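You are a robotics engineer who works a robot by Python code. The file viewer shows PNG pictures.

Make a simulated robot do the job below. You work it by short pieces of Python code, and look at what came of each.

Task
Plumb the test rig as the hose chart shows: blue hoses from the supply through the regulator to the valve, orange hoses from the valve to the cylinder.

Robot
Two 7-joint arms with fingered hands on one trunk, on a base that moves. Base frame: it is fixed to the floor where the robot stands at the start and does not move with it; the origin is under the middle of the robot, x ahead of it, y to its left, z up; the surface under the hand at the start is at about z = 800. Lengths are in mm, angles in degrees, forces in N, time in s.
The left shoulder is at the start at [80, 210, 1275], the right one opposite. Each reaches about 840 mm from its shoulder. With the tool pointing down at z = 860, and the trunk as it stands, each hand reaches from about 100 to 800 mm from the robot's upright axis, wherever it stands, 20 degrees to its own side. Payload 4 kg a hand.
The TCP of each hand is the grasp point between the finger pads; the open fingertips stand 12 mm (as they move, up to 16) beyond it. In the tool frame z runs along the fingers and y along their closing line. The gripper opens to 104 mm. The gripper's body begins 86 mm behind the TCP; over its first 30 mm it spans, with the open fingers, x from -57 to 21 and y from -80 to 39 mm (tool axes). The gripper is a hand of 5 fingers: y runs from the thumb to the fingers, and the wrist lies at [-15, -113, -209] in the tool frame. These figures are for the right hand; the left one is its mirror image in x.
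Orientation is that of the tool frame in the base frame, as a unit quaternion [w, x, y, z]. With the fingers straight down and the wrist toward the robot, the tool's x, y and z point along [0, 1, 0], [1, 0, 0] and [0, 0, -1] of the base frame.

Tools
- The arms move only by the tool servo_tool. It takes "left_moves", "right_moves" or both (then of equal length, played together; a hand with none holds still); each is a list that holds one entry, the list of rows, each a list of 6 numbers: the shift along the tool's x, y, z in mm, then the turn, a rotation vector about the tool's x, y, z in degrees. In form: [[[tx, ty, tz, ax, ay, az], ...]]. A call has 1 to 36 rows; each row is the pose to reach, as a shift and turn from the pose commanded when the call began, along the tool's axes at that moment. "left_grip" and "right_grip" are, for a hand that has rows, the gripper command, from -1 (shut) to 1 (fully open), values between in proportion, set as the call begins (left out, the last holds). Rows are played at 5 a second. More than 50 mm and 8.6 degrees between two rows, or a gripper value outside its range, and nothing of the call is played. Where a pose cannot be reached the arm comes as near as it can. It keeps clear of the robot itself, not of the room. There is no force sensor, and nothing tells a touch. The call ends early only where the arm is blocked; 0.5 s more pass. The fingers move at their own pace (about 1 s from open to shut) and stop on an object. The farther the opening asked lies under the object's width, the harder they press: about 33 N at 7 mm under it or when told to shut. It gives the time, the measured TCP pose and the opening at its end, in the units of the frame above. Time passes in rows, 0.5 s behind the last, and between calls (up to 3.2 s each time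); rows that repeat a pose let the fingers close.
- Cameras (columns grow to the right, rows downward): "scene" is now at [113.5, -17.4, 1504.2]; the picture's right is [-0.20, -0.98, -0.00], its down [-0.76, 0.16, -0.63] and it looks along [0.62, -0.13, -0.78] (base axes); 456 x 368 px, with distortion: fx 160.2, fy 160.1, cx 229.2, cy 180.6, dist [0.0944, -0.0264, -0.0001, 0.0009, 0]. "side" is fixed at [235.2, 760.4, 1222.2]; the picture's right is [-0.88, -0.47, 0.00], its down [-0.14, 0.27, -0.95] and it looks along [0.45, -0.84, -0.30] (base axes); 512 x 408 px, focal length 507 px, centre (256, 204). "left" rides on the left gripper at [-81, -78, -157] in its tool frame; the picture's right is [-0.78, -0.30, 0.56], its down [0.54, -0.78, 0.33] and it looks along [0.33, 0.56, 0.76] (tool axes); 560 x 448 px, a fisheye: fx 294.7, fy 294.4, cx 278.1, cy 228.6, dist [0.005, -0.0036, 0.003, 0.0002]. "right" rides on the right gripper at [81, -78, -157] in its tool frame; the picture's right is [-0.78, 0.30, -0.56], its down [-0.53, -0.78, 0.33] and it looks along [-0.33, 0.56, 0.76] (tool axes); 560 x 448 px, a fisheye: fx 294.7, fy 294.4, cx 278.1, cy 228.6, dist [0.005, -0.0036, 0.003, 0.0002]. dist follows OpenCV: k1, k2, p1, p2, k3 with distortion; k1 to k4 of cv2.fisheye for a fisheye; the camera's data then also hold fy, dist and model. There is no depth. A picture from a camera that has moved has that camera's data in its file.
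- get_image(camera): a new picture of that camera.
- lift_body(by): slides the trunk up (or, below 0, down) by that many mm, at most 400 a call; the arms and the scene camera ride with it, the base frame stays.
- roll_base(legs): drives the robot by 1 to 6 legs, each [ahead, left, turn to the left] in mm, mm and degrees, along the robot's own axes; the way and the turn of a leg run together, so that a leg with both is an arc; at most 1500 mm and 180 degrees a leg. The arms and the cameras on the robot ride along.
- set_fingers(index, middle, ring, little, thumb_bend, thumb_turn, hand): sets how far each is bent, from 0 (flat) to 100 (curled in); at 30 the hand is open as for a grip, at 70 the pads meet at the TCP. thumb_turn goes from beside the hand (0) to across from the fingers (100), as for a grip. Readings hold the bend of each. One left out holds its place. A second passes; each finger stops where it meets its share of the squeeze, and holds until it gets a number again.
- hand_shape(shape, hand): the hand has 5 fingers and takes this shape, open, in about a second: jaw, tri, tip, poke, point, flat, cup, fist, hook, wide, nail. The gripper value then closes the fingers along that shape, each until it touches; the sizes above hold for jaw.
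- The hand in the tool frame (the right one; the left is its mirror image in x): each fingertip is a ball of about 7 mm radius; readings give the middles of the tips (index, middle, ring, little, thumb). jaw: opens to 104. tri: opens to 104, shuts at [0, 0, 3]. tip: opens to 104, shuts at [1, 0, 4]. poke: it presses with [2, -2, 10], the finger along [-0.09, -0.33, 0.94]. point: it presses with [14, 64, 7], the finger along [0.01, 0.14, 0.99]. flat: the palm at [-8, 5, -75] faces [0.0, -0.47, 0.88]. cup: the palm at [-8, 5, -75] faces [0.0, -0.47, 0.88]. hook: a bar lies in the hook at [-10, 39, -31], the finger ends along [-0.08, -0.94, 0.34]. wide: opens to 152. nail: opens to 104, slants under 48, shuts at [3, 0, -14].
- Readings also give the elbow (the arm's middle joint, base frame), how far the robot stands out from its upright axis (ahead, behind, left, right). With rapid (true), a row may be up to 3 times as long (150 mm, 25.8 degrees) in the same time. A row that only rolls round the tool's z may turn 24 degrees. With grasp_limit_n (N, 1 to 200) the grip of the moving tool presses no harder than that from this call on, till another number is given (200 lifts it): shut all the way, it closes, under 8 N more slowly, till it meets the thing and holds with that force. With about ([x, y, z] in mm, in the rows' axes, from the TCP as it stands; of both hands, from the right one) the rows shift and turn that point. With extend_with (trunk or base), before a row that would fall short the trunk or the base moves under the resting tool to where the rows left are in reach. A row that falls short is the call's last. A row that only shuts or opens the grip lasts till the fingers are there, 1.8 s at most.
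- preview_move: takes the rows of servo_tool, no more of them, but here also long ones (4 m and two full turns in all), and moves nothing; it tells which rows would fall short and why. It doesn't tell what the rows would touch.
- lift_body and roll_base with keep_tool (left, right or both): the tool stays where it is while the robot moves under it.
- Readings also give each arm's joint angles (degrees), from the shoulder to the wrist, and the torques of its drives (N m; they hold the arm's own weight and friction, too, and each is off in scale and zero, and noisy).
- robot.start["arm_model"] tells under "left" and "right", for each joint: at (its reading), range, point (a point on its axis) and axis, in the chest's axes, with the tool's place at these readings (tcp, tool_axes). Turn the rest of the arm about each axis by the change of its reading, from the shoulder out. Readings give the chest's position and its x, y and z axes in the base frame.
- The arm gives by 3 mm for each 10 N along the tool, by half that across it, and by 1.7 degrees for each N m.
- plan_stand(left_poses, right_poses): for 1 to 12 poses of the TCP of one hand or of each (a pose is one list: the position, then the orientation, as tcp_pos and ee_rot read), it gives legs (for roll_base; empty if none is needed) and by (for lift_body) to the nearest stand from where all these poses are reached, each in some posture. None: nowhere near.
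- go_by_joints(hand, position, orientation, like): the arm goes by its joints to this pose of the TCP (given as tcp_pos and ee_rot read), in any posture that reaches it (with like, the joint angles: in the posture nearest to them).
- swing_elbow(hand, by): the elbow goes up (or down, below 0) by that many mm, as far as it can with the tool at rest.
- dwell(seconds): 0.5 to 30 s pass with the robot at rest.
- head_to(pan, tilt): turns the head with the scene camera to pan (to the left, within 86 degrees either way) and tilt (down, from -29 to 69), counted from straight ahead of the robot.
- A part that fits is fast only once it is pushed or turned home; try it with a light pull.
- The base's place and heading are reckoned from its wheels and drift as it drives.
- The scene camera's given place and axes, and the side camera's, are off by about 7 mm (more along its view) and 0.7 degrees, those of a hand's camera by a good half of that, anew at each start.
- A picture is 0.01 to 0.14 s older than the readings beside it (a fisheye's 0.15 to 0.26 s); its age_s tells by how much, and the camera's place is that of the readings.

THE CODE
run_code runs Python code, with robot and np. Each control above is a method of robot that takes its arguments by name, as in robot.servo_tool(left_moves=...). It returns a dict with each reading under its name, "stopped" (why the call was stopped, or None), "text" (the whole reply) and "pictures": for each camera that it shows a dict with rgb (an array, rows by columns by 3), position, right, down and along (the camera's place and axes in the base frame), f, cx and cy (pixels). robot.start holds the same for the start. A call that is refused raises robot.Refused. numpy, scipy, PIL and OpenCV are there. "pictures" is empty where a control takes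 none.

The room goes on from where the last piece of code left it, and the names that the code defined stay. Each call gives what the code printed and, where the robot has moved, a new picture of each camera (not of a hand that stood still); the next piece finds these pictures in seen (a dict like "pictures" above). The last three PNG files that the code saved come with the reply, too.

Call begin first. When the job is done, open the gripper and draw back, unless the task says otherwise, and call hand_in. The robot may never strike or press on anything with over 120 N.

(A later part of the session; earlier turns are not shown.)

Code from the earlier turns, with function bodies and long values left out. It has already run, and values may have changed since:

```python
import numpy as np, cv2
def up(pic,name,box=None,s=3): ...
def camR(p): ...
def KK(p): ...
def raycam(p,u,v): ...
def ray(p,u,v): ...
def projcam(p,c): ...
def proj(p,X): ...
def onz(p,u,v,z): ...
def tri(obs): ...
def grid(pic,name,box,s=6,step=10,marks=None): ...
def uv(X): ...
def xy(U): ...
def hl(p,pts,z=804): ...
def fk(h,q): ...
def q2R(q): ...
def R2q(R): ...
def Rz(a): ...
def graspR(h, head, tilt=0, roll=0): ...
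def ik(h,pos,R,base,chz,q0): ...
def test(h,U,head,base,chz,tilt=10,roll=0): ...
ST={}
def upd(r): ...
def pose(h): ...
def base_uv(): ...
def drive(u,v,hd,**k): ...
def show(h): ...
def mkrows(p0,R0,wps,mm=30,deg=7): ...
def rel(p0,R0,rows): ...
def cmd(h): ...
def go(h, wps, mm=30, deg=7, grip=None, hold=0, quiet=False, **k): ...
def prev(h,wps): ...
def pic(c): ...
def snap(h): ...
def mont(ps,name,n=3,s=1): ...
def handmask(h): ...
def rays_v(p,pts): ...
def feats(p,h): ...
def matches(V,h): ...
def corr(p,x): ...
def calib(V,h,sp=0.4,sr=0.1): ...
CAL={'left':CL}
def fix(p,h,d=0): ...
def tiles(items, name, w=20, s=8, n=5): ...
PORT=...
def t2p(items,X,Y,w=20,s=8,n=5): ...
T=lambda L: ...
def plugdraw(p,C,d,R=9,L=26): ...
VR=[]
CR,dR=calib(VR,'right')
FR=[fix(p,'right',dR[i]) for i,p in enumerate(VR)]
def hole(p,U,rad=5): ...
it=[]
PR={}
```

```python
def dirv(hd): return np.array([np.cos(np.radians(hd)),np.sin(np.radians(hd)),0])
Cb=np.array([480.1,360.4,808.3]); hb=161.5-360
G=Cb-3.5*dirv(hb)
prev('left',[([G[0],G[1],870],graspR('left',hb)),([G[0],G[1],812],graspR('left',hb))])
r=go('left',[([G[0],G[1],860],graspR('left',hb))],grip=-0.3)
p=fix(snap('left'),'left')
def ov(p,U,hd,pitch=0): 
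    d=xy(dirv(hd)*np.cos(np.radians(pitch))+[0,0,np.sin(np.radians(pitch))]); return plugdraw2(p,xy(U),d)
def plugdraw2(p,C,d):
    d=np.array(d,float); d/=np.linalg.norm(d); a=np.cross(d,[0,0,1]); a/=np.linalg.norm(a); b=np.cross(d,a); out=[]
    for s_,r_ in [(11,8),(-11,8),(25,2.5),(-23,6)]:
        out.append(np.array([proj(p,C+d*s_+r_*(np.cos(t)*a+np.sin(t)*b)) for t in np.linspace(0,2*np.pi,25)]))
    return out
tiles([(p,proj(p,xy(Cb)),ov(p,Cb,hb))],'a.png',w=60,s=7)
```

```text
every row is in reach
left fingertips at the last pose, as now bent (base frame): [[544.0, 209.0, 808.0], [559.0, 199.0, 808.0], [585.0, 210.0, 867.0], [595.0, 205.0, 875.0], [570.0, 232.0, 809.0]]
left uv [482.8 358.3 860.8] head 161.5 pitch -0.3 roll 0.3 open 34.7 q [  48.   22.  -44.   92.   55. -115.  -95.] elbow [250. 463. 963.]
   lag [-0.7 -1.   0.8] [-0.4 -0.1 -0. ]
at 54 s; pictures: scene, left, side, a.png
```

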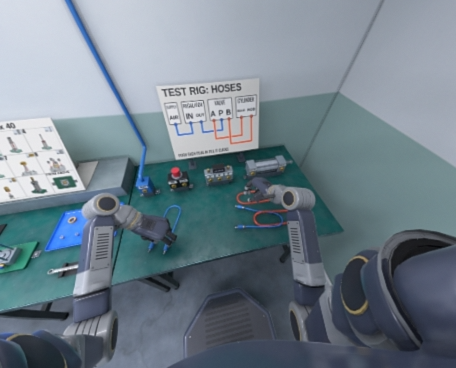

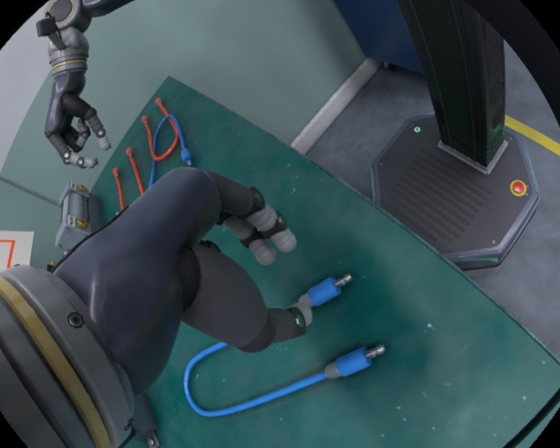

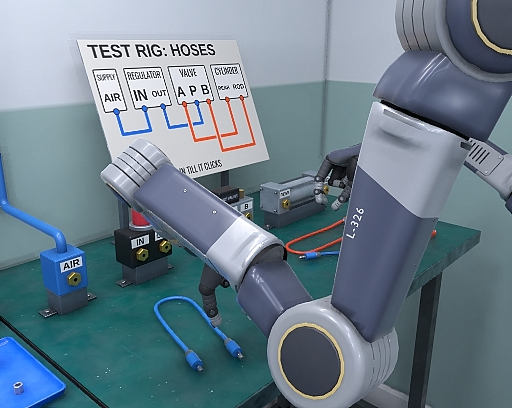

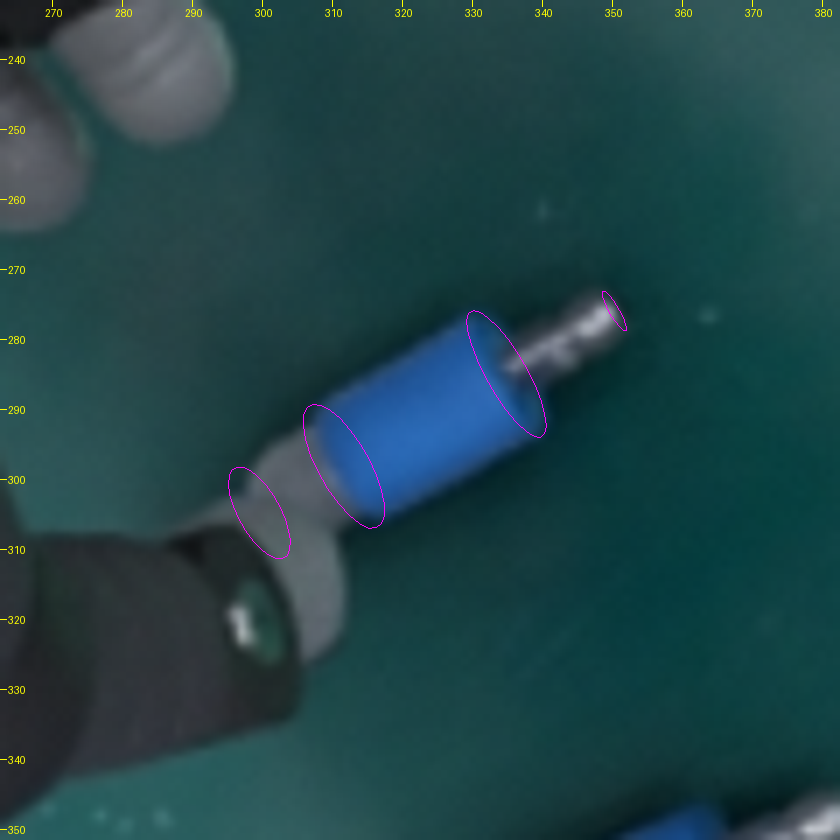

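```python
def tipsdraw(p,h):
    t,R=pose(h); out=[]
    for i in (0,1,4):
        X=t+R@np.array(ST[h+'_fingertips'][i]); d=X-p['position']; d/=np.linalg.norm(d); a=np.cross(d,[0.1,0.2,1]); a/=np.linalg.norm(a); b=np.cross(d,a)
        out.append(np.array([proj(p,X+7*(np.cos(s)*a+np.sin(s)*b)) for s in np.linspace(0,2*np.pi,25)]))
    return out
def snap(h):
    upd(robot.dwell(seconds=0.5)); return fix(pic(h),h)
def settle(h,U,R,n=1,tol=0.5,grip=None):
    # remove the residual between measured and wanted position
    for i in range(n):
        upd(robot.dwell(seconds=0.5)); e=np.array(U,float)-uv(pose(h)[0])
        if np.linalg.norm(e)<tol: break
        go(h,[(uv(cmd(h)[0])+e,R)],quiet=True,hold=1)
    show(h)
r=go('left',[([G[0],G[1],825],graspR('left',hb))],mm=15)
settle('left',[G[0],G[1],825],graspR('left',hb))
c=uv(cmd('left')[0]); print(ST['left_joint torques'])
r=go('left',[(c+[0,0,-13],graspR('left',hb))],mm=5)
p=snap('left'); show('left'); print(ST['left_fingertips'],ST['left_joint torques'])
tiles([(p,proj(p,xy(Cb)),ov(p,Cb,hb)+tipsdraw(p,'left'))],'a.png',w=60,s=7)
```

```text
left uv [483.6 358.8 825.1] head 161.7 pitch -0.1 roll 0.1 open 34.7 q [  48.   20.  -45.   87.   51. -111. -100.] elbow [239. 453. 957.]
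   lag [ 0.1 -0.5  0.1] [-0.1 -0.1  0.2]
left uv [483.5 359.2 825.4] head 161.7 pitch -0.3 roll 0.0 open 34.7 q [  48.   20.  -45.   87.   51. -111. -100.] elbow [242. 451. 960.]
[0.17, 5.47, 0.61, 6.3, 0.77, -0.16, -0.02]
left uv [483.9 359.5 812.1] head 161.7 pitch -0.2 roll 0.2 open 34.7 q [  48.   19.  -45.   85.   50. -110. -102.] elbow [237. 452. 957.]
   lag [0.5 0.2 0.1] [-0.3 -0.   0.2]
left uv [483.8 359.4 812.2] head 161.7 pitch -0.1 roll 0.1 open 34.7 q [  48.   19.  -45.   85.   50. -110. -102.] elbow [237. 452. 957.]
[[-9.0, 25.0, 3.6], [8.7, 25.1, 3.7], [24.8, -6.9, -54.6], [36.2, -7.8, -61.8], [0.0, -26.5, 3.8]] [-0.29, 5.61, 1.21, 5.99, 0.76, -0.15, -0.01]
at 57 s; pictures: scene, left, side, a.png
```

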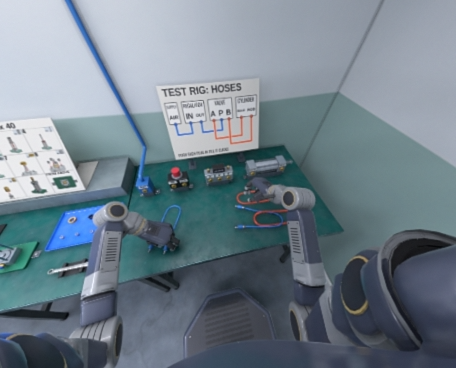

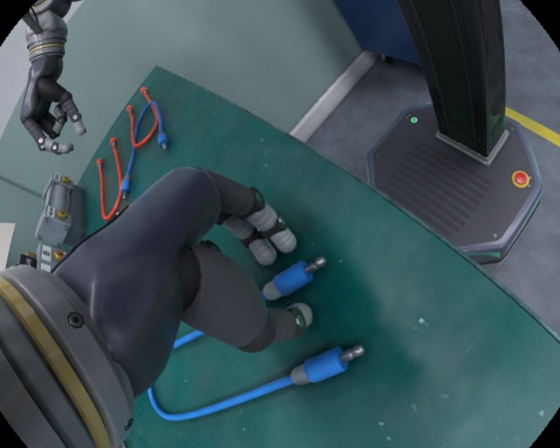

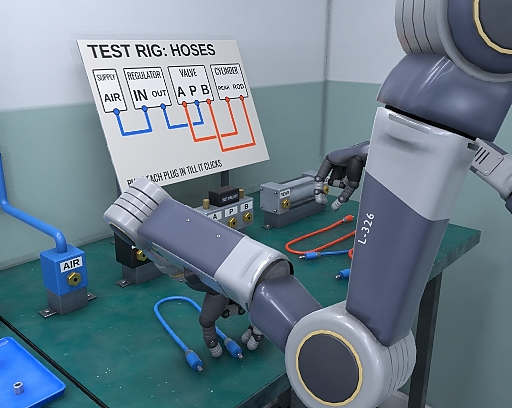

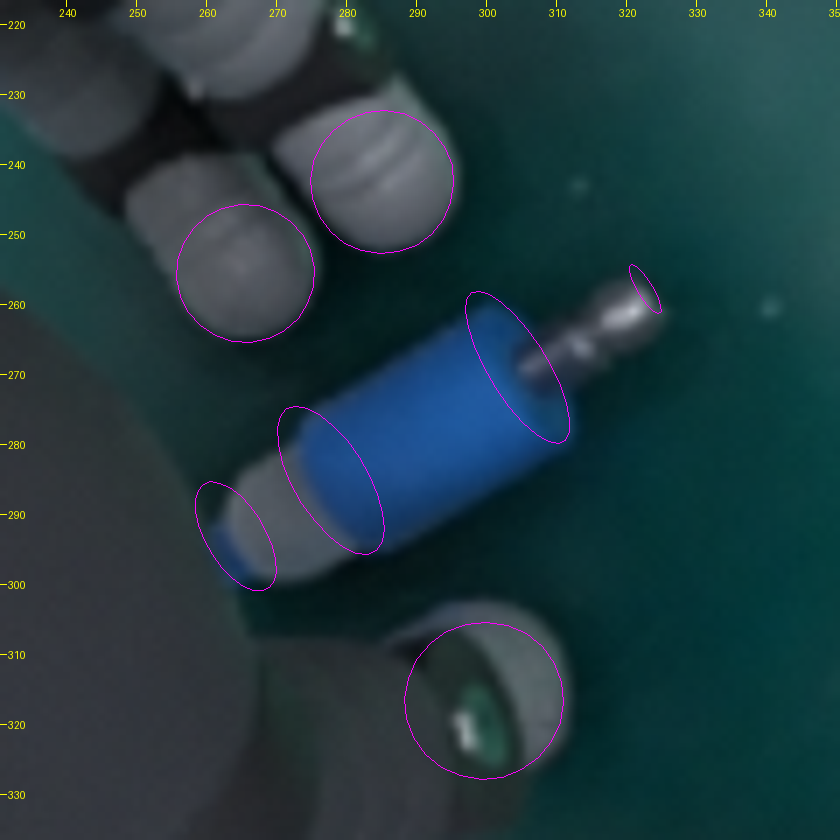

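```python
c=uv(cmd('left')[0])+dirv(hb)*1.0+[0,0,-0.8]
r=go('left',[(c,graspR('left',hb))],hold=1)
r=go('left',[(c,graspR('left',hb))],hold=5,grip=-1)
p1=snap('left'); print(ST['left_fingertips'],ST['left_bend'],ST['left_opening']); m1=tipsdraw(p1,'left')
r=go('left',[(c+[0,0,40],graspR('left',hb))],mm=10)
p=snap('left'); print(ST['left_fingertips'],ST['left_bend'],ST['left_opening'])
tiles([(p1,(290,280),ov(p1,Cb,hb)+m1),(p,(290,280),tipsdraw(p,'left'))],'a.png',w=50,s=7)
```

```text
left uv [483.  358.3 813. ] head 161.7 pitch -0.3 roll 0.0 open 35.0 q [  49.   19.  -45.   86.   50. -110. -102.] elbow [239. 448. 956.]
   lag [ 0.5 -1.3  1.8] [-0.2 -0.2  0.2]
left uv [482.9 358.2 812.9] head 161.7 pitch -0.2 roll 0.2 open 6.8 q [  49.   19.  -45.   85.   50. -110. -102.] elbow [239. 448. 956.]
   lag [ 0.4 -1.4  1.7] [-0.3 -0.   0.2]
[[-8.7, 8.3, 4.3], [8.7, 10.9, 2.8], [23.7, -7.0, -63.1], [36.1, -8.2, -68.4], [1.8, -13.2, 1.6]] [69.0, 68.0, 100.0, 100.0, 65.0, 100.0] 5.6
left uv [481.9 358.  850.3] head 161.7 pitch -0.3 roll 0.0 open 3.8 q [  47.   21.  -43.   90.   53. -114.  -97.] elbow [246. 456. 961.]
   lag [-0.5 -1.7 -0.9] [-0.2 -0.2  0.2]
[[-9.7, 9.2, 4.7], [13.4, 6.3, 2.1], [25.2, -3.6, -65.4], [36.9, -6.4, -70.3], [-2.1, -13.7, 2.9]] [67.0, 71.0, 100.0, 100.0, 65.0, 100.0] 5.9
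at 63 s; pictures: scene, left, side, a.png
```

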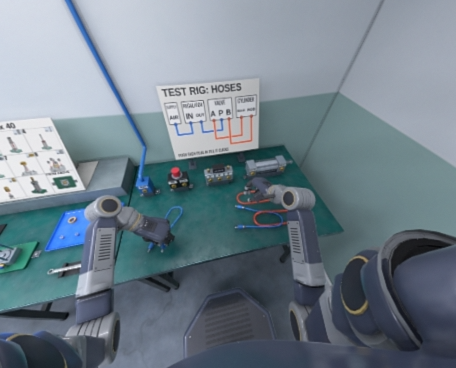

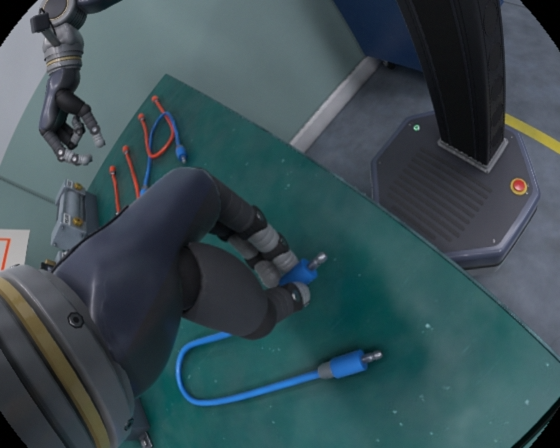

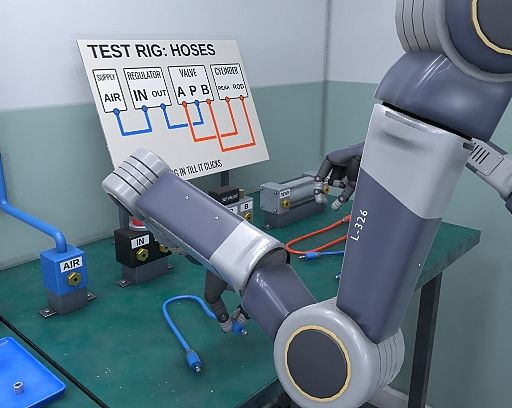

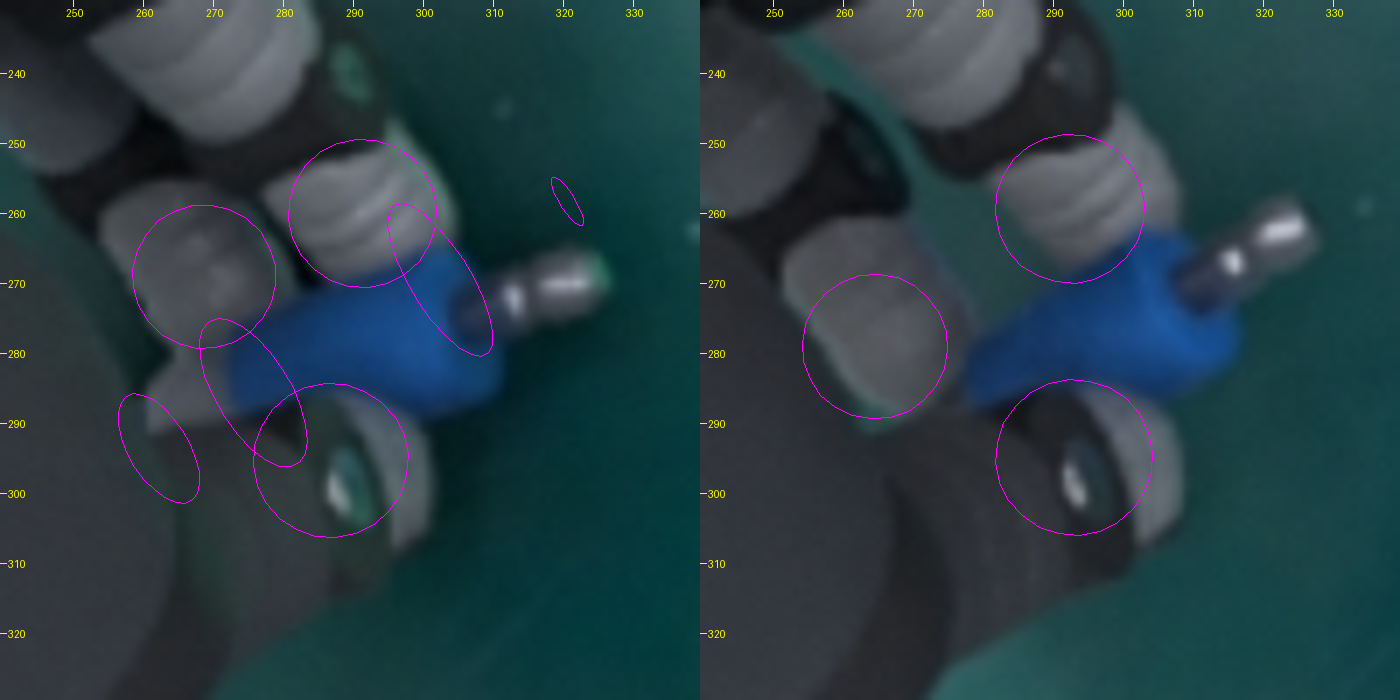

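```python
r=go('left',[([500,330,870],graspR('left',-150)),([550,320,875],graspR('left',-90))],mm=15,deg=6)
prev('right',[([570,130,880],graspR('right',150,0,30))])
r=go('right',[([570,130,880],graspR('right',150,0,30))])
pl=snap('left'); pr=snap('right'); print(ST['left_fingertips'],ST['left_bend'],ST['left_opening'])
t=pose('left')[0]
tiles([(pl,proj(pl,t),[]),(pr,proj(pr,t),[])],'a.png',w=50,s=7)
```

```text
left uv [550.1 319.7 877.3] head -89.6 pitch 0.1 roll -0.1 open 0.0 q [ 36.   0. -46. 114.  -6. -78.  10.] elbow [175. 384. 946.]
   lag [ 0.1 -0.3  2.3] [-0.1  0.1  0.4]
every row is in reach
right fingertips at the last pose, as now bent (base frame): [[588.0, -6.0, 887.0], [600.0, -19.0, 886.0], [576.0, -65.0, 926.0], [580.0, -77.0, 931.0], [573.0, -33.0, 870.0]]
right uv [566.5 131.4 881.9] head 149.7 pitch -0.1 roll 30.0 open 17.9 q [ 32.   3. -31.  96.  62. -67. -70.] elbow [181. -47. 947.]
   lag [-3.5  1.4  1.9] [-0.1 -0.  -0.3]
[[-7.2, -3.1, 0.9], [8.9, 5.6, 5.0], [25.2, -3.6, -65.4], [36.8, -6.0, -70.0], [1.8, 3.4, -1.1]] [73.0, 70.0, 100.0, 100.0, 76.0, 100.0] 0.0
at 71 s; pictures: scene, right, left, side, a.png
```

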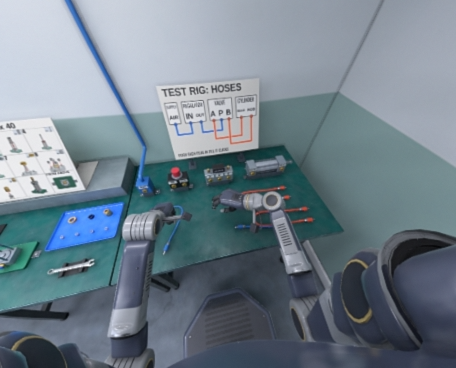

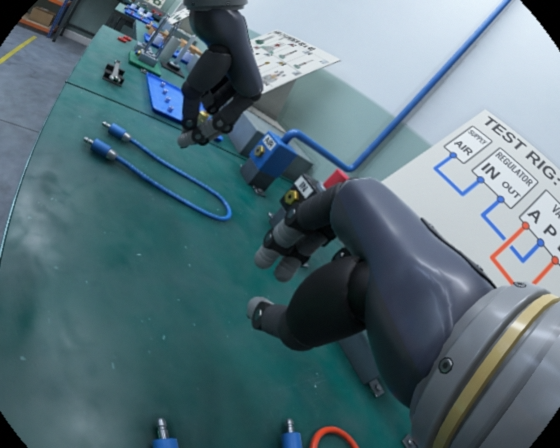

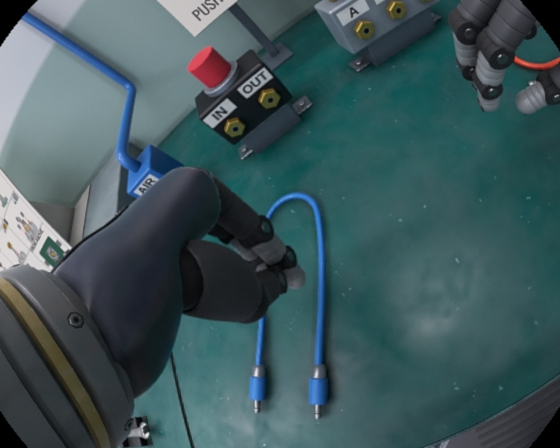

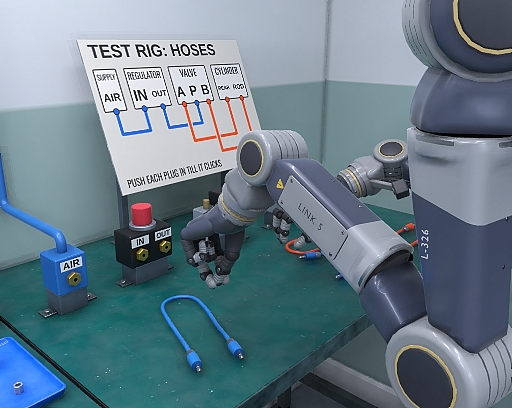

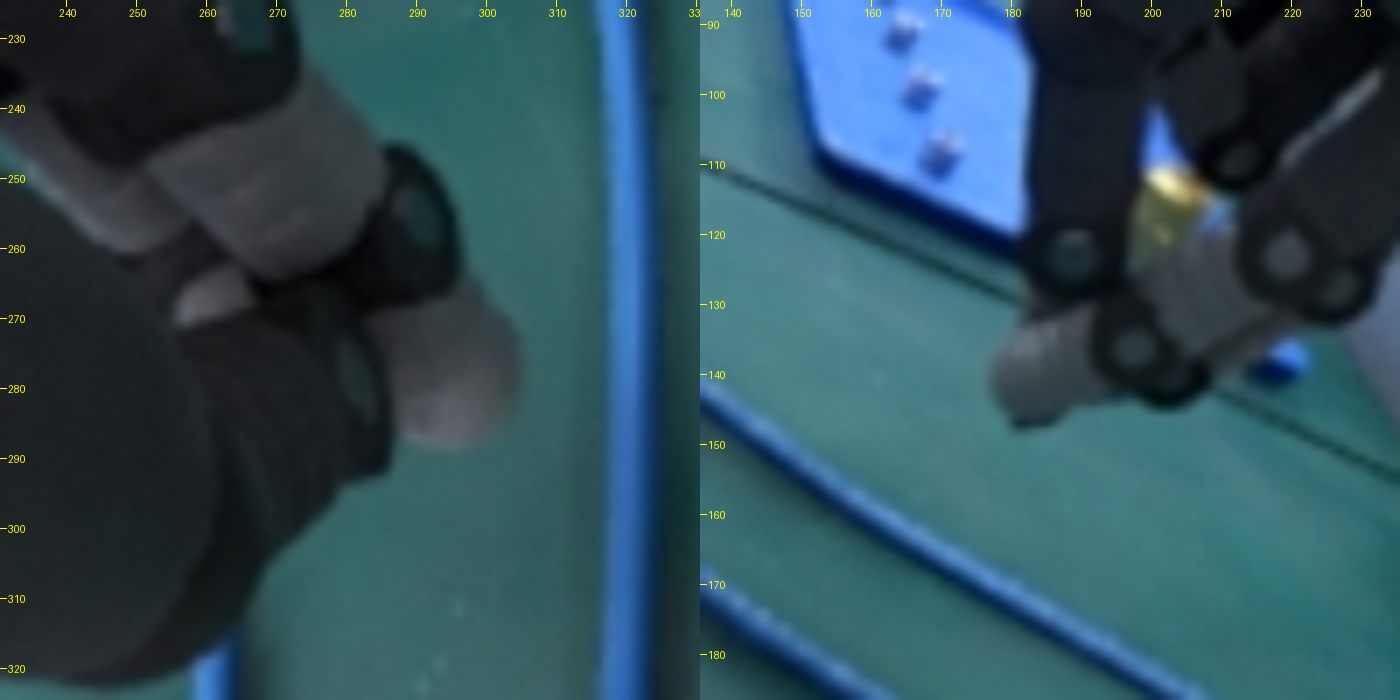

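```python
r=go('left',[([520,260,880],graspR('left',-90))],grip=-0.3)
it=[]
for sh in ['tri','jaw','tip','nail']:
    upd(robot.hand_shape(shape=sh,hand='left'))
    for g in [-0.3,-0.68]:
        upd(robot.servo_tool(left_moves=[[[0]*6]*4],left_grip=g)); pr=snap('right')
        print(sh,g,ST['left_opening'],ST['left_fingertips'],ST['left_bend'])
        t,R=pose('left'); it.append((pr,proj(pr,t+[0,0,25]),tipsdraw(pr,'left')+[proj(pr,t)]))
tiles(it,'a.png',w=50,s=4,n=4)
```

```text
left uv [519.2 257.8 883.5] head -89.7 pitch -0.0 roll 0.0 open 32.6 q [ 28.  -2. -53. 116. -16. -81.  23.] elbow [161. 381. 945.]
   lag [-0.8 -2.2  3.5] [0.  0.  0.3]
tri -0.3 33.8 [[-8.4, 25.2, 3.9], [9.0, 25.2, 3.7], [24.9, -7.0, -55.5], [35.6, -7.7, -60.4], [-0.4, -25.4, 2.6]] [56.0, 56.0, 95.0, 96.0, 57.0, 100.0]
tri -0.68 17.3 [[-9.2, 15.2, 3.5], [9.0, 15.0, 4.0], [25.2, -6.3, -55.4], [37.1, -8.2, -62.2], [-0.1, -16.4, 3.7]] [63.0, 64.0, 95.0, 96.0, 63.0, 100.0]
jaw -0.3 35.8 [[-5.8, 23.9, 4.3], [11.3, 25.5, 4.3], [28.1, 25.9, -0.1], [42.7, 28.1, -12.2], [-0.4, -26.0, 2.8]] [56.0, 56.0, 56.0, 56.0, 56.0, 100.0]
jaw -0.68 16.5 [[-6.9, 15.4, 4.3], [10.8, 15.2, 4.1], [27.7, 15.8, 0.0], [42.6, 18.0, -11.2], [-0.2, -16.3, 2.8]] [64.0, 63.0, 64.0, 63.0, 63.0, 100.0]
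tip -0.3 35.6 [[-0.1, 24.9, 4.1], [8.9, -3.4, -46.6], [24.6, -7.5, -55.1], [35.3, -8.1, -62.2], [0.0, -25.9, 2.8]] [56.0, 93.0, 95.0, 96.0, 56.0, 100.0]
tip -0.68 14.8 [[0.1, 13.9, 4.2], [8.9, -3.4, -46.6], [24.6, -7.5, -55.1], [37.0, -7.7, -62.1], [0.0, -16.4, 2.9]] [63.0, 93.0, 95.0, 96.0, 64.0, 100.0]
nail -0.3 36.3 [[-2.2, 24.9, -13.7], [8.9, -3.4, -46.6], [24.6, -7.5, -55.1], [36.1, -7.6, -62.1], [-1.2, -26.1, -14.9]] [66.0, 93.0, 95.0, 96.0, 46.0, 100.0]
nail -0.68 16.6 [[-3.0, 16.0, -13.1], [8.9, -3.4, -46.6], [24.6, -7.5, -55.1], [36.8, -8.5, -61.7], [-1.8, -15.6, -15.6]] [73.0, 93.0, 95.0, 96.0, 50.0, 100.0]
at 95 s; pictures: scene, left, side, a.png
```

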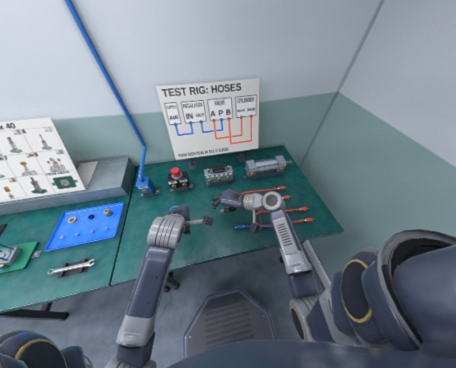

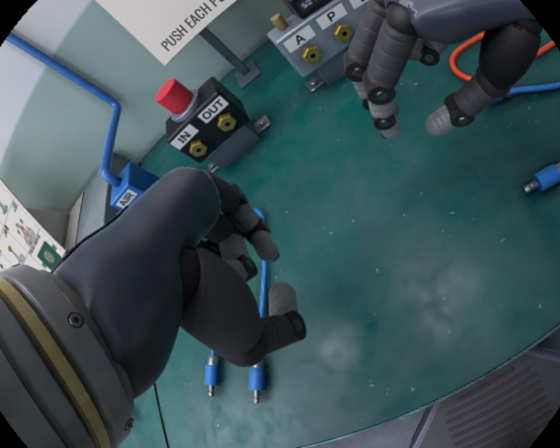

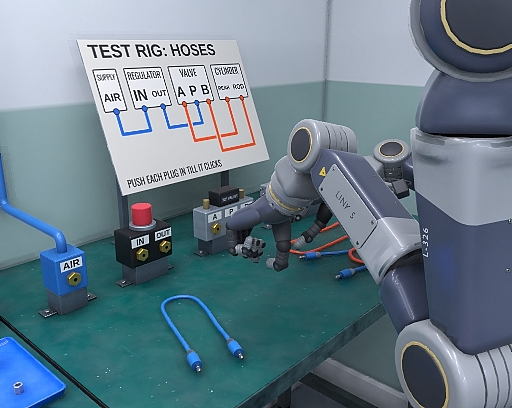

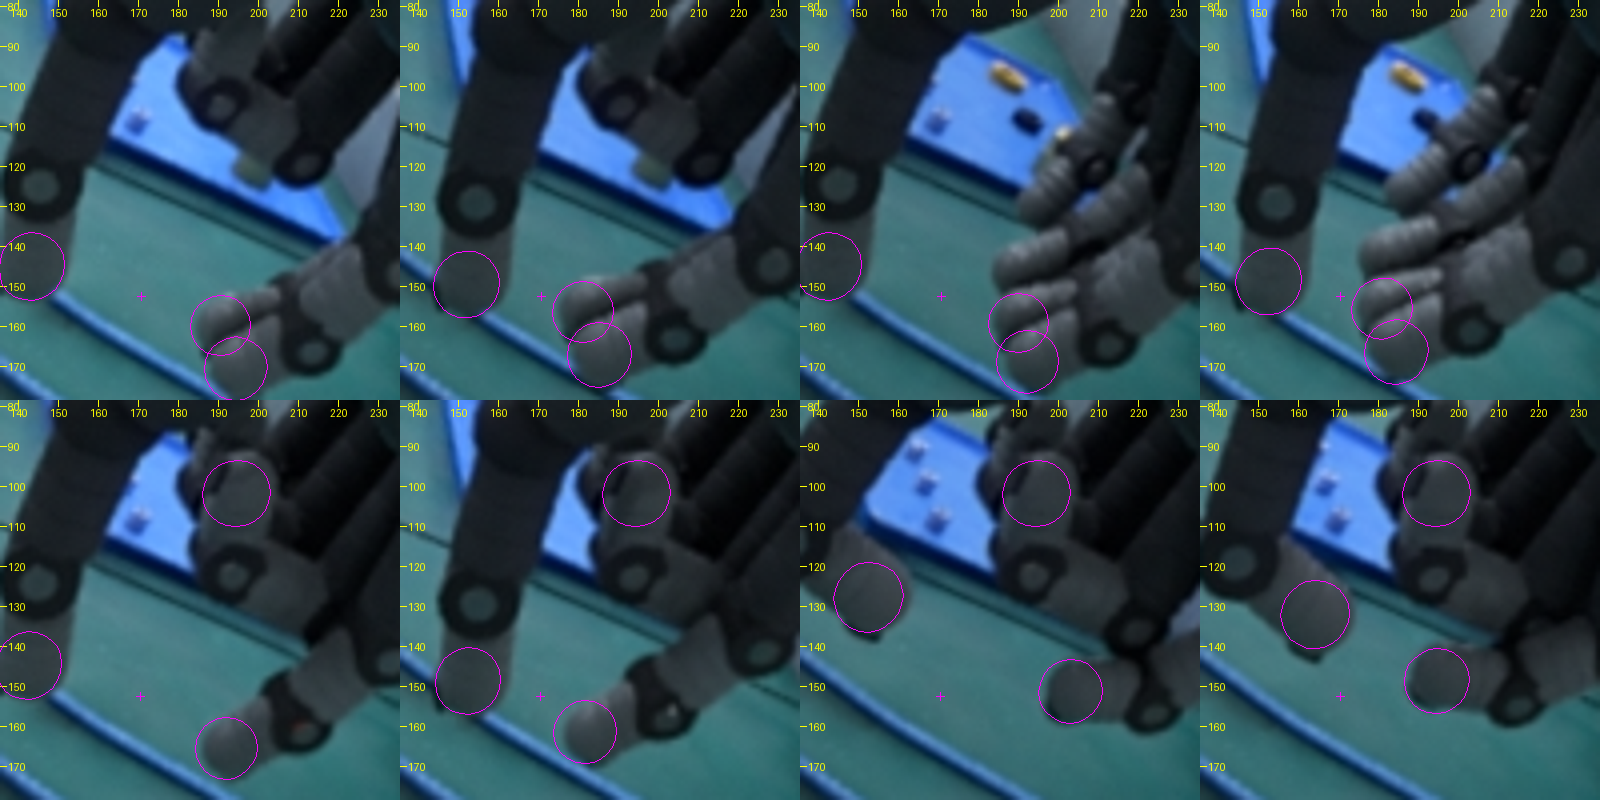

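```python
upd(robot.hand_shape(shape='tri',hand='left'))
r=go('left',[([520,340,880],graspR('left',-150))],grip=-0.3); pa=snap('left')
r=go('left',[([483,360,850],graspR('left',hb))]); pb=snap('left')
def colmask(p,col):
    a=p['rgb'].astype(float); r,g,b=a[...,0],a[...,1],a[...,2]
    if col=='blue': return np.clip(((b-np.maximum(r,g*1.0))/(b+15)-0.12)/0.2,0,1)
    return np.clip(((r-g)/(r+15)-0.1)/0.3,0,1)
def sil(p,C,d,R=8,L=21.5):
    a=np.cross(d,[0.01,0.02,1]); a/=np.linalg.norm(a); b=np.cross(d,a); t=np.linspace(0,2*np.pi,20,endpoint=False)
    ring=R*(np.outer(np.cos(t),a)+np.outer(np.sin(t),b)); X=np.vstack([C+d*L/2+ring,C-d*L/2+ring])
    return projv(p,X)
def projv(p,X):
    c=(X-p['position'])@camR(p)
    if p.get('model')=='fisheye':
        r=np.hypot(c[:,0],c[:,1]); t=np.arctan2(r,c[:,2]); k=p['dist']; td=t*(1+k[0]*t**2+k[1]*t**4+k[2]*t**6+k[3]*t**8)/np.maximum(r,1e-9)
        return np.stack([p['cx']+p['f']*td*c[:,0],p['cy']+p['fy']*td*c[:,1]],1)
    return np.array([projcam(p,x) for x in c])
from scipy.optimize import minimize
from scipy.spatial import ConvexHull
def fitplug(ps,U,hd,col,z=808.2,freez=False):
    # plug lying on the bench: fit body silhouette to the colour mask
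    W=[]
    for p in ps:
        c=proj(p,xy(U)); x0,y0=int(c[0]),int(c[1]); yy,xx=np.mgrid[max(0,y0-36):min(448,y0+37),max(0,x0-36):min(560,x0+37)]
        W.append((np.stack([xx.ravel(),yy.ravel()],1),colmask(p,col)[yy,xx].ravel()))
    def cost(x):
        C=xy([x[0],x[1],x[3] if freez else z]); d=xy(dirv(x[2])); s=0
        for p,(pts,m) in zip(ps,W):
            H=ConvexHull(sil(p,C,d)).equations; sd=(pts@H[:,:2].T+H[:,2]).max(1)
            f=1/(1+np.exp(np.clip(sd/0.5,-30,30))); s+=((f-m)**2).sum()
        return s
    x0=np.array([U[0],U[1],hd]+([z] if freez else []),float)
    s=minimize(cost,x0,method='Nelder-Mead',options=dict(initial_simplex=np.vstack([x0,x0+np.diag([4,4,12,2][:len(x0)])]),xatol=0.03,fatol=0.03))
    return np.array([s.x[0],s.x[1],s.x[3] if freez else z]),s.x[2]
Cb,hb=fitplug([pa,pb],Cb,hb,'blue',freez=True); print(Cb,hb)
tiles([(p,proj(p,xy(Cb)),ov(p,Cb,hb)) for p in (pa,pb)],'a.png',w=40,s=7)
```

```text
left uv [521.6 339.5 879.8] head -149.8 pitch -0.1 roll 0.2 open 35.5 q [ 48.  11. -39. 106.  41. -96. -57.] elbow [211. 418. 946.]
   lag [ 1.6 -0.5 -0.2] [-0.2 -0.1  0.2]
left uv [482.6 358.9 850.4] head 161.8 pitch -0.4 roll 0.5 open 35.5 q [  48.   21.  -43.   90.   54. -114.  -97.] elbow [247. 456. 960.]
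   lag [-0.4 -1.1  0.4] [-0.6 -0.1  0.3]
[479.9 359.4 801.6] -202.79250943468003
at 102 s; pictures: scene, left, side, a.png
```

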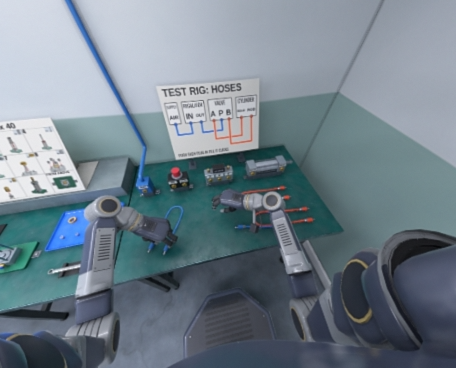

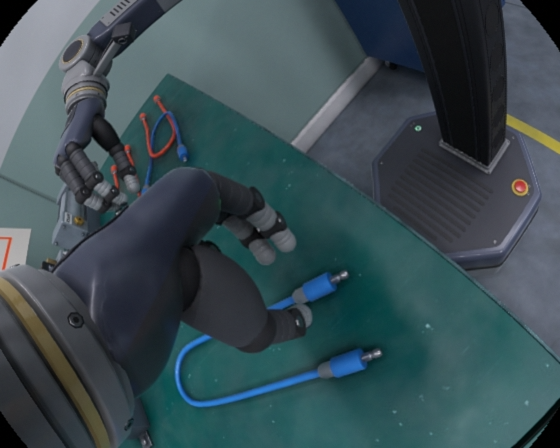

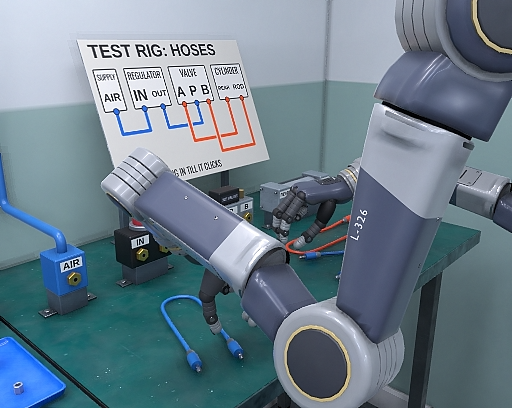

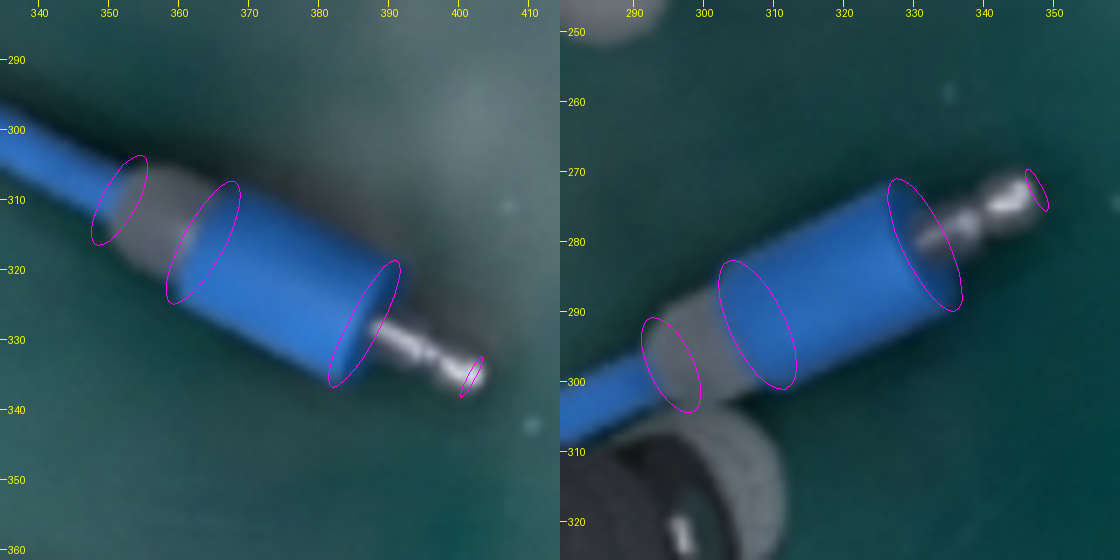

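```python
Cb,hb=fitplug([pb],Cb,hb,'blue'); print(Cb,hb)
G=Cb.copy(); Rg=graspR('left',hb)
r=go('left',[([G[0],G[1],822],Rg)],mm=12); settle('left',[G[0],G[1],822],Rg)
pb=snap('left'); Cb,hb2=fitplug([pb],Cb,hb,'blue'); print(Cb,hb2)
c=uv(cmd('left')[0])+[Cb[0]-G[0],Cb[1]-G[1],-11.5]
r=go('left',[(c,Rg)],mm=5)
p0=snap('left'); m0=tipsdraw(p0,'left')+ov(p0,Cb,hb2)
r=go('left',[(c,Rg)],hold=6,grip=-1,grasp_limit_n=6)
p1=snap('left'); print(ST['left_fingertips'],ST['left_bend'],ST['left_opening']); m1=tipsdraw(p1,'left')+ov(p1,Cb,hb2)
upd(robot.dwell(seconds=2))
p2=snap('left'); print(ST['left_fingertips'],ST['left_bend'],ST['left_opening']); m2=tipsdraw(p2,'left')+ov(p2,Cb,hb2)
tiles([(p0,(290,280),m0),(p1,(290,280),m1),(p2,(290,280),m2)],'a.png',w=44,s=6)
```

```text
[479.1 362.5 808.2] -202.43839734738498
left uv [478.2 360.3 821.5] head 158.0 pitch -0.0 roll 0.1 open 35.5 q [  48.   20.  -45.   86.   51. -112. -103.] elbow [244. 452. 962.]
   lag [-0.9 -2.2 -0.5] [-0.1  0.   0.4]
left uv [480.1 364.8 821.3] head 158.0 pitch -0.1 roll 0.2 open 35.5 q [  48.   21.  -45.   86.   51. -113. -104.] elbow [242. 458. 960.]
[478.  362.8 808.2] -201.94804199813683
left uv [479.1 363.4 811.1] head 158.0 pitch -0.1 roll 0.1 open 35.9 q [  49.   20.  -45.   85.   50. -111. -105.] elbow [236. 454. 959.]
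   lag [-0.1 -1.8  0.3] [-0.1 -0.1  0.4]
left uv [479.4 363.3 812.2] head 158.0 pitch -0.2 roll -0.2 open 7.5 q [  49.   20.  -45.   85.   50. -111. -105.] elbow [236. 454. 959.]
   lag [ 0.3 -1.9  1.4] [ 0.  -0.3  0.4]
[[-8.8, 8.2, 4.2], [7.7, 10.6, 4.1], [24.4, -7.6, -64.0], [35.8, -8.1, -68.8], [1.7, -17.4, 2.9]] [68.0, 68.0, 100.0, 100.0, 65.0, 100.0] 7.5
[[-8.8, 8.2, 4.2], [7.7, 10.6, 4.1], [25.4, -5.1, -67.0], [37.1, -5.5, -70.8], [1.7, -17.4, 2.9]] [68.0, 68.0, 100.0, 100.0, 65.0, 100.0] 7.5
at 111 s; pictures: scene, left, side, a.png
```

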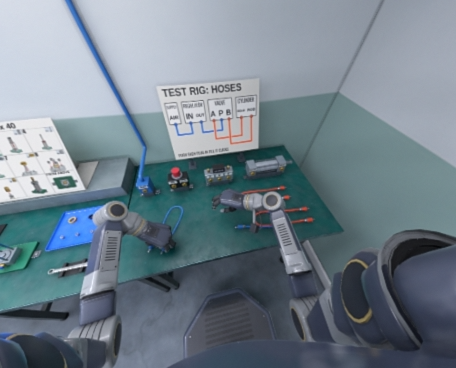

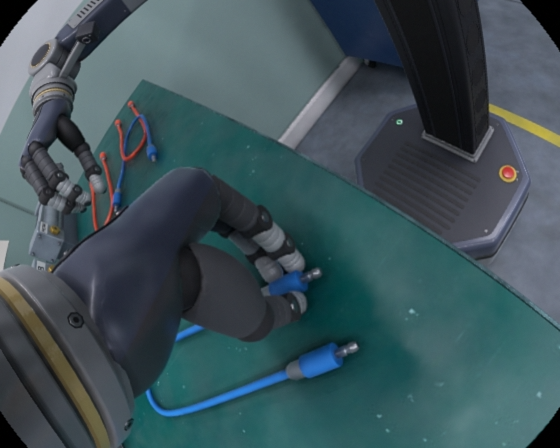

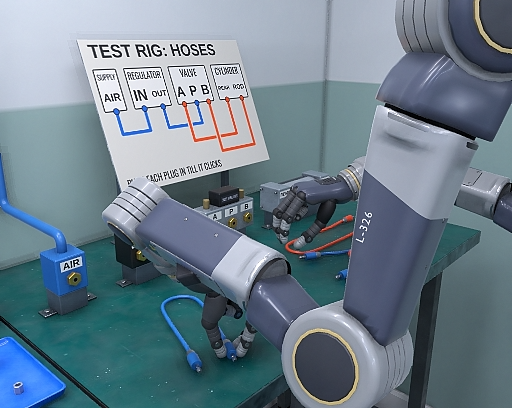

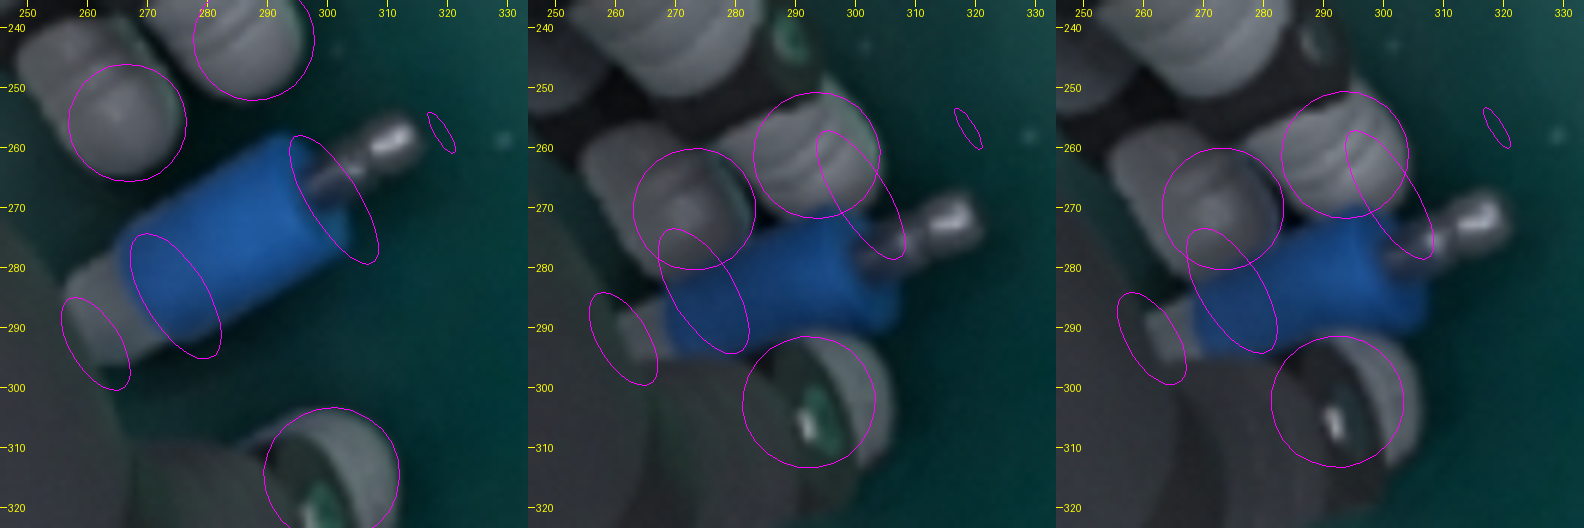

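```python
ps0=pic('side')
r=go('left',[(c+[0,0,25],Rg)],mm=8)
pl=snap('left'); pr=snap('right'); ps=pic('side'); print(ST['left_fingertips'],ST['left_bend'],ST['left_opening'])
t=pose('left')[0]
tiles([(ps0,proj(ps,t-[0,0,25]),[]),(ps,proj(ps,t),[]),(pl,proj(pl,t),tipsdraw(pl,'left')),(pr,proj(pr,t),[])],'a.png',w=36,s=8,n=2)
```

```text
left uv [478.2 364.6 835.3] head 158.1 pitch -0.1 roll 0.1 open 7.4 q [  48.   21.  -44.   88.   52. -114. -102.] elbow [243. 457. 961.]
   lag [-0.9 -0.5 -0.5] [-0.1 -0.1  0.5]
[[-8.8, 7.2, 4.7], [7.7, 10.6, 4.1], [25.4, -5.1, -67.0], [37.1, -5.5, -70.8], [0.1, -15.2, 3.8]] [68.0, 68.0, 100.0, 100.0, 65.0, 100.0] 7.4
at 113 s; pictures: scene, left, side, a.png
```

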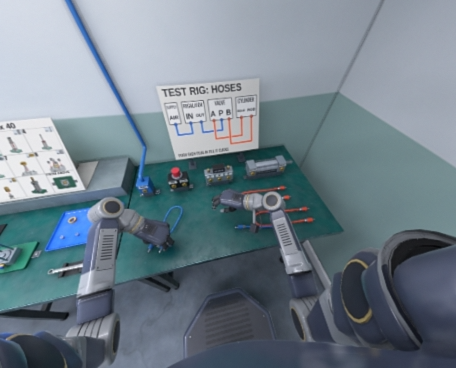

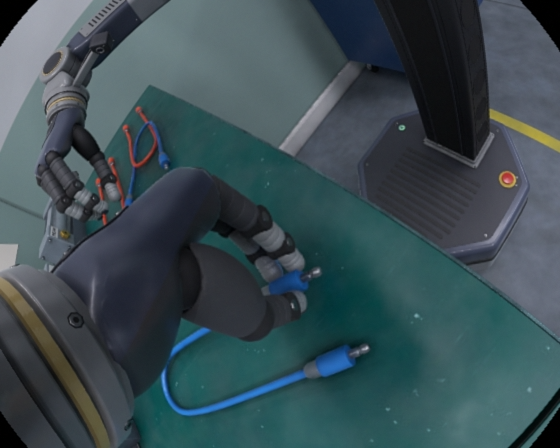

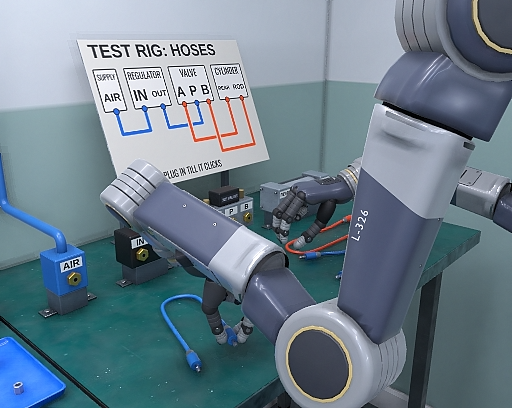

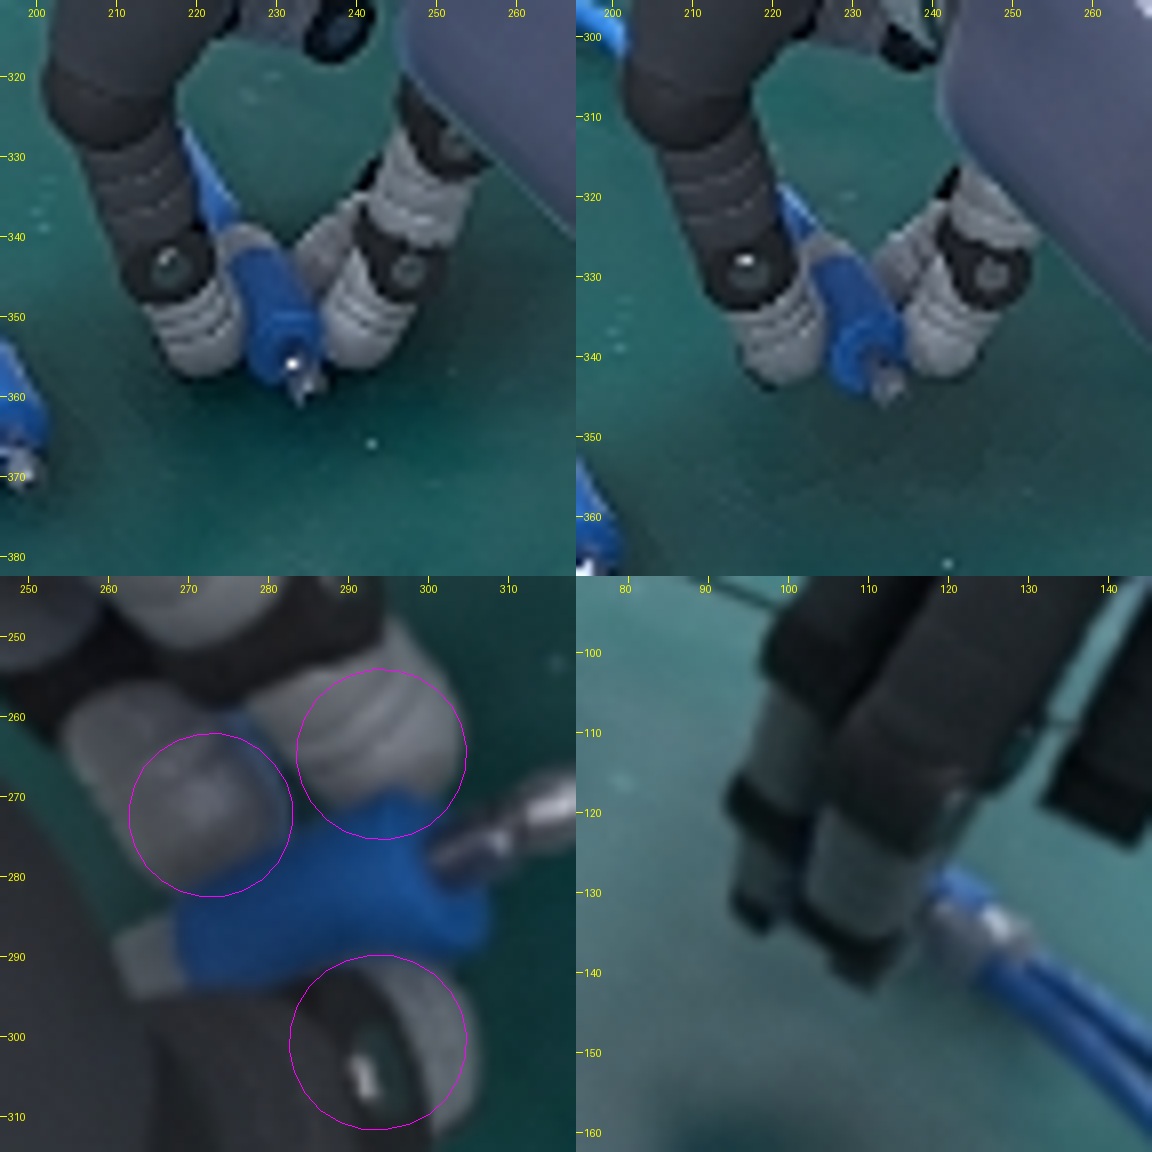

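```python
c0=uv(cmd('left')[0]); ctr=np.array([570,380,c0[2]])
def arc(a): return (ctr+Rz(a)@(c0-ctr),graspR('left',hb+a))
V=[]
for a0,a1 in [(0,25),(25,50),(50,75)]:
    r=go('left',[arc(a) for a in np.linspace(a0,a1,6)[1:]],mm=15,deg=6,quiet=True)
    V.append(snap('left')); print(a1,ST['left_fingertips'],ST['left_opening'])
    if ST['left_opening']<2: break
mont(V,'a.png')
tiles([(p,(290,280),[]) for p in V],'b.png',w=40,s=6)
```

```text
25 [[-8.8, 7.2, 4.7], [7.7, 10.6, 4.1], [25.4, -5.1, -67.0], [37.1, -5.5, -70.8], [0.1, -15.2, 3.8]] 7.4
50 [[-8.8, 7.2, 4.7], [7.7, 10.6, 4.1], [25.4, -5.1, -67.0], [37.1, -5.5, -70.8], [0.1, -15.2, 3.8]] 7.4
75 [[-8.8, 7.2, 4.7], [7.7, 10.6, 4.1], [25.4, -5.1, -67.0], [37.1, -5.5, -70.8], [0.1, -15.2, 3.8]] 7.4
at 120 s; pictures: scene, left, side, a.png, b.png
```

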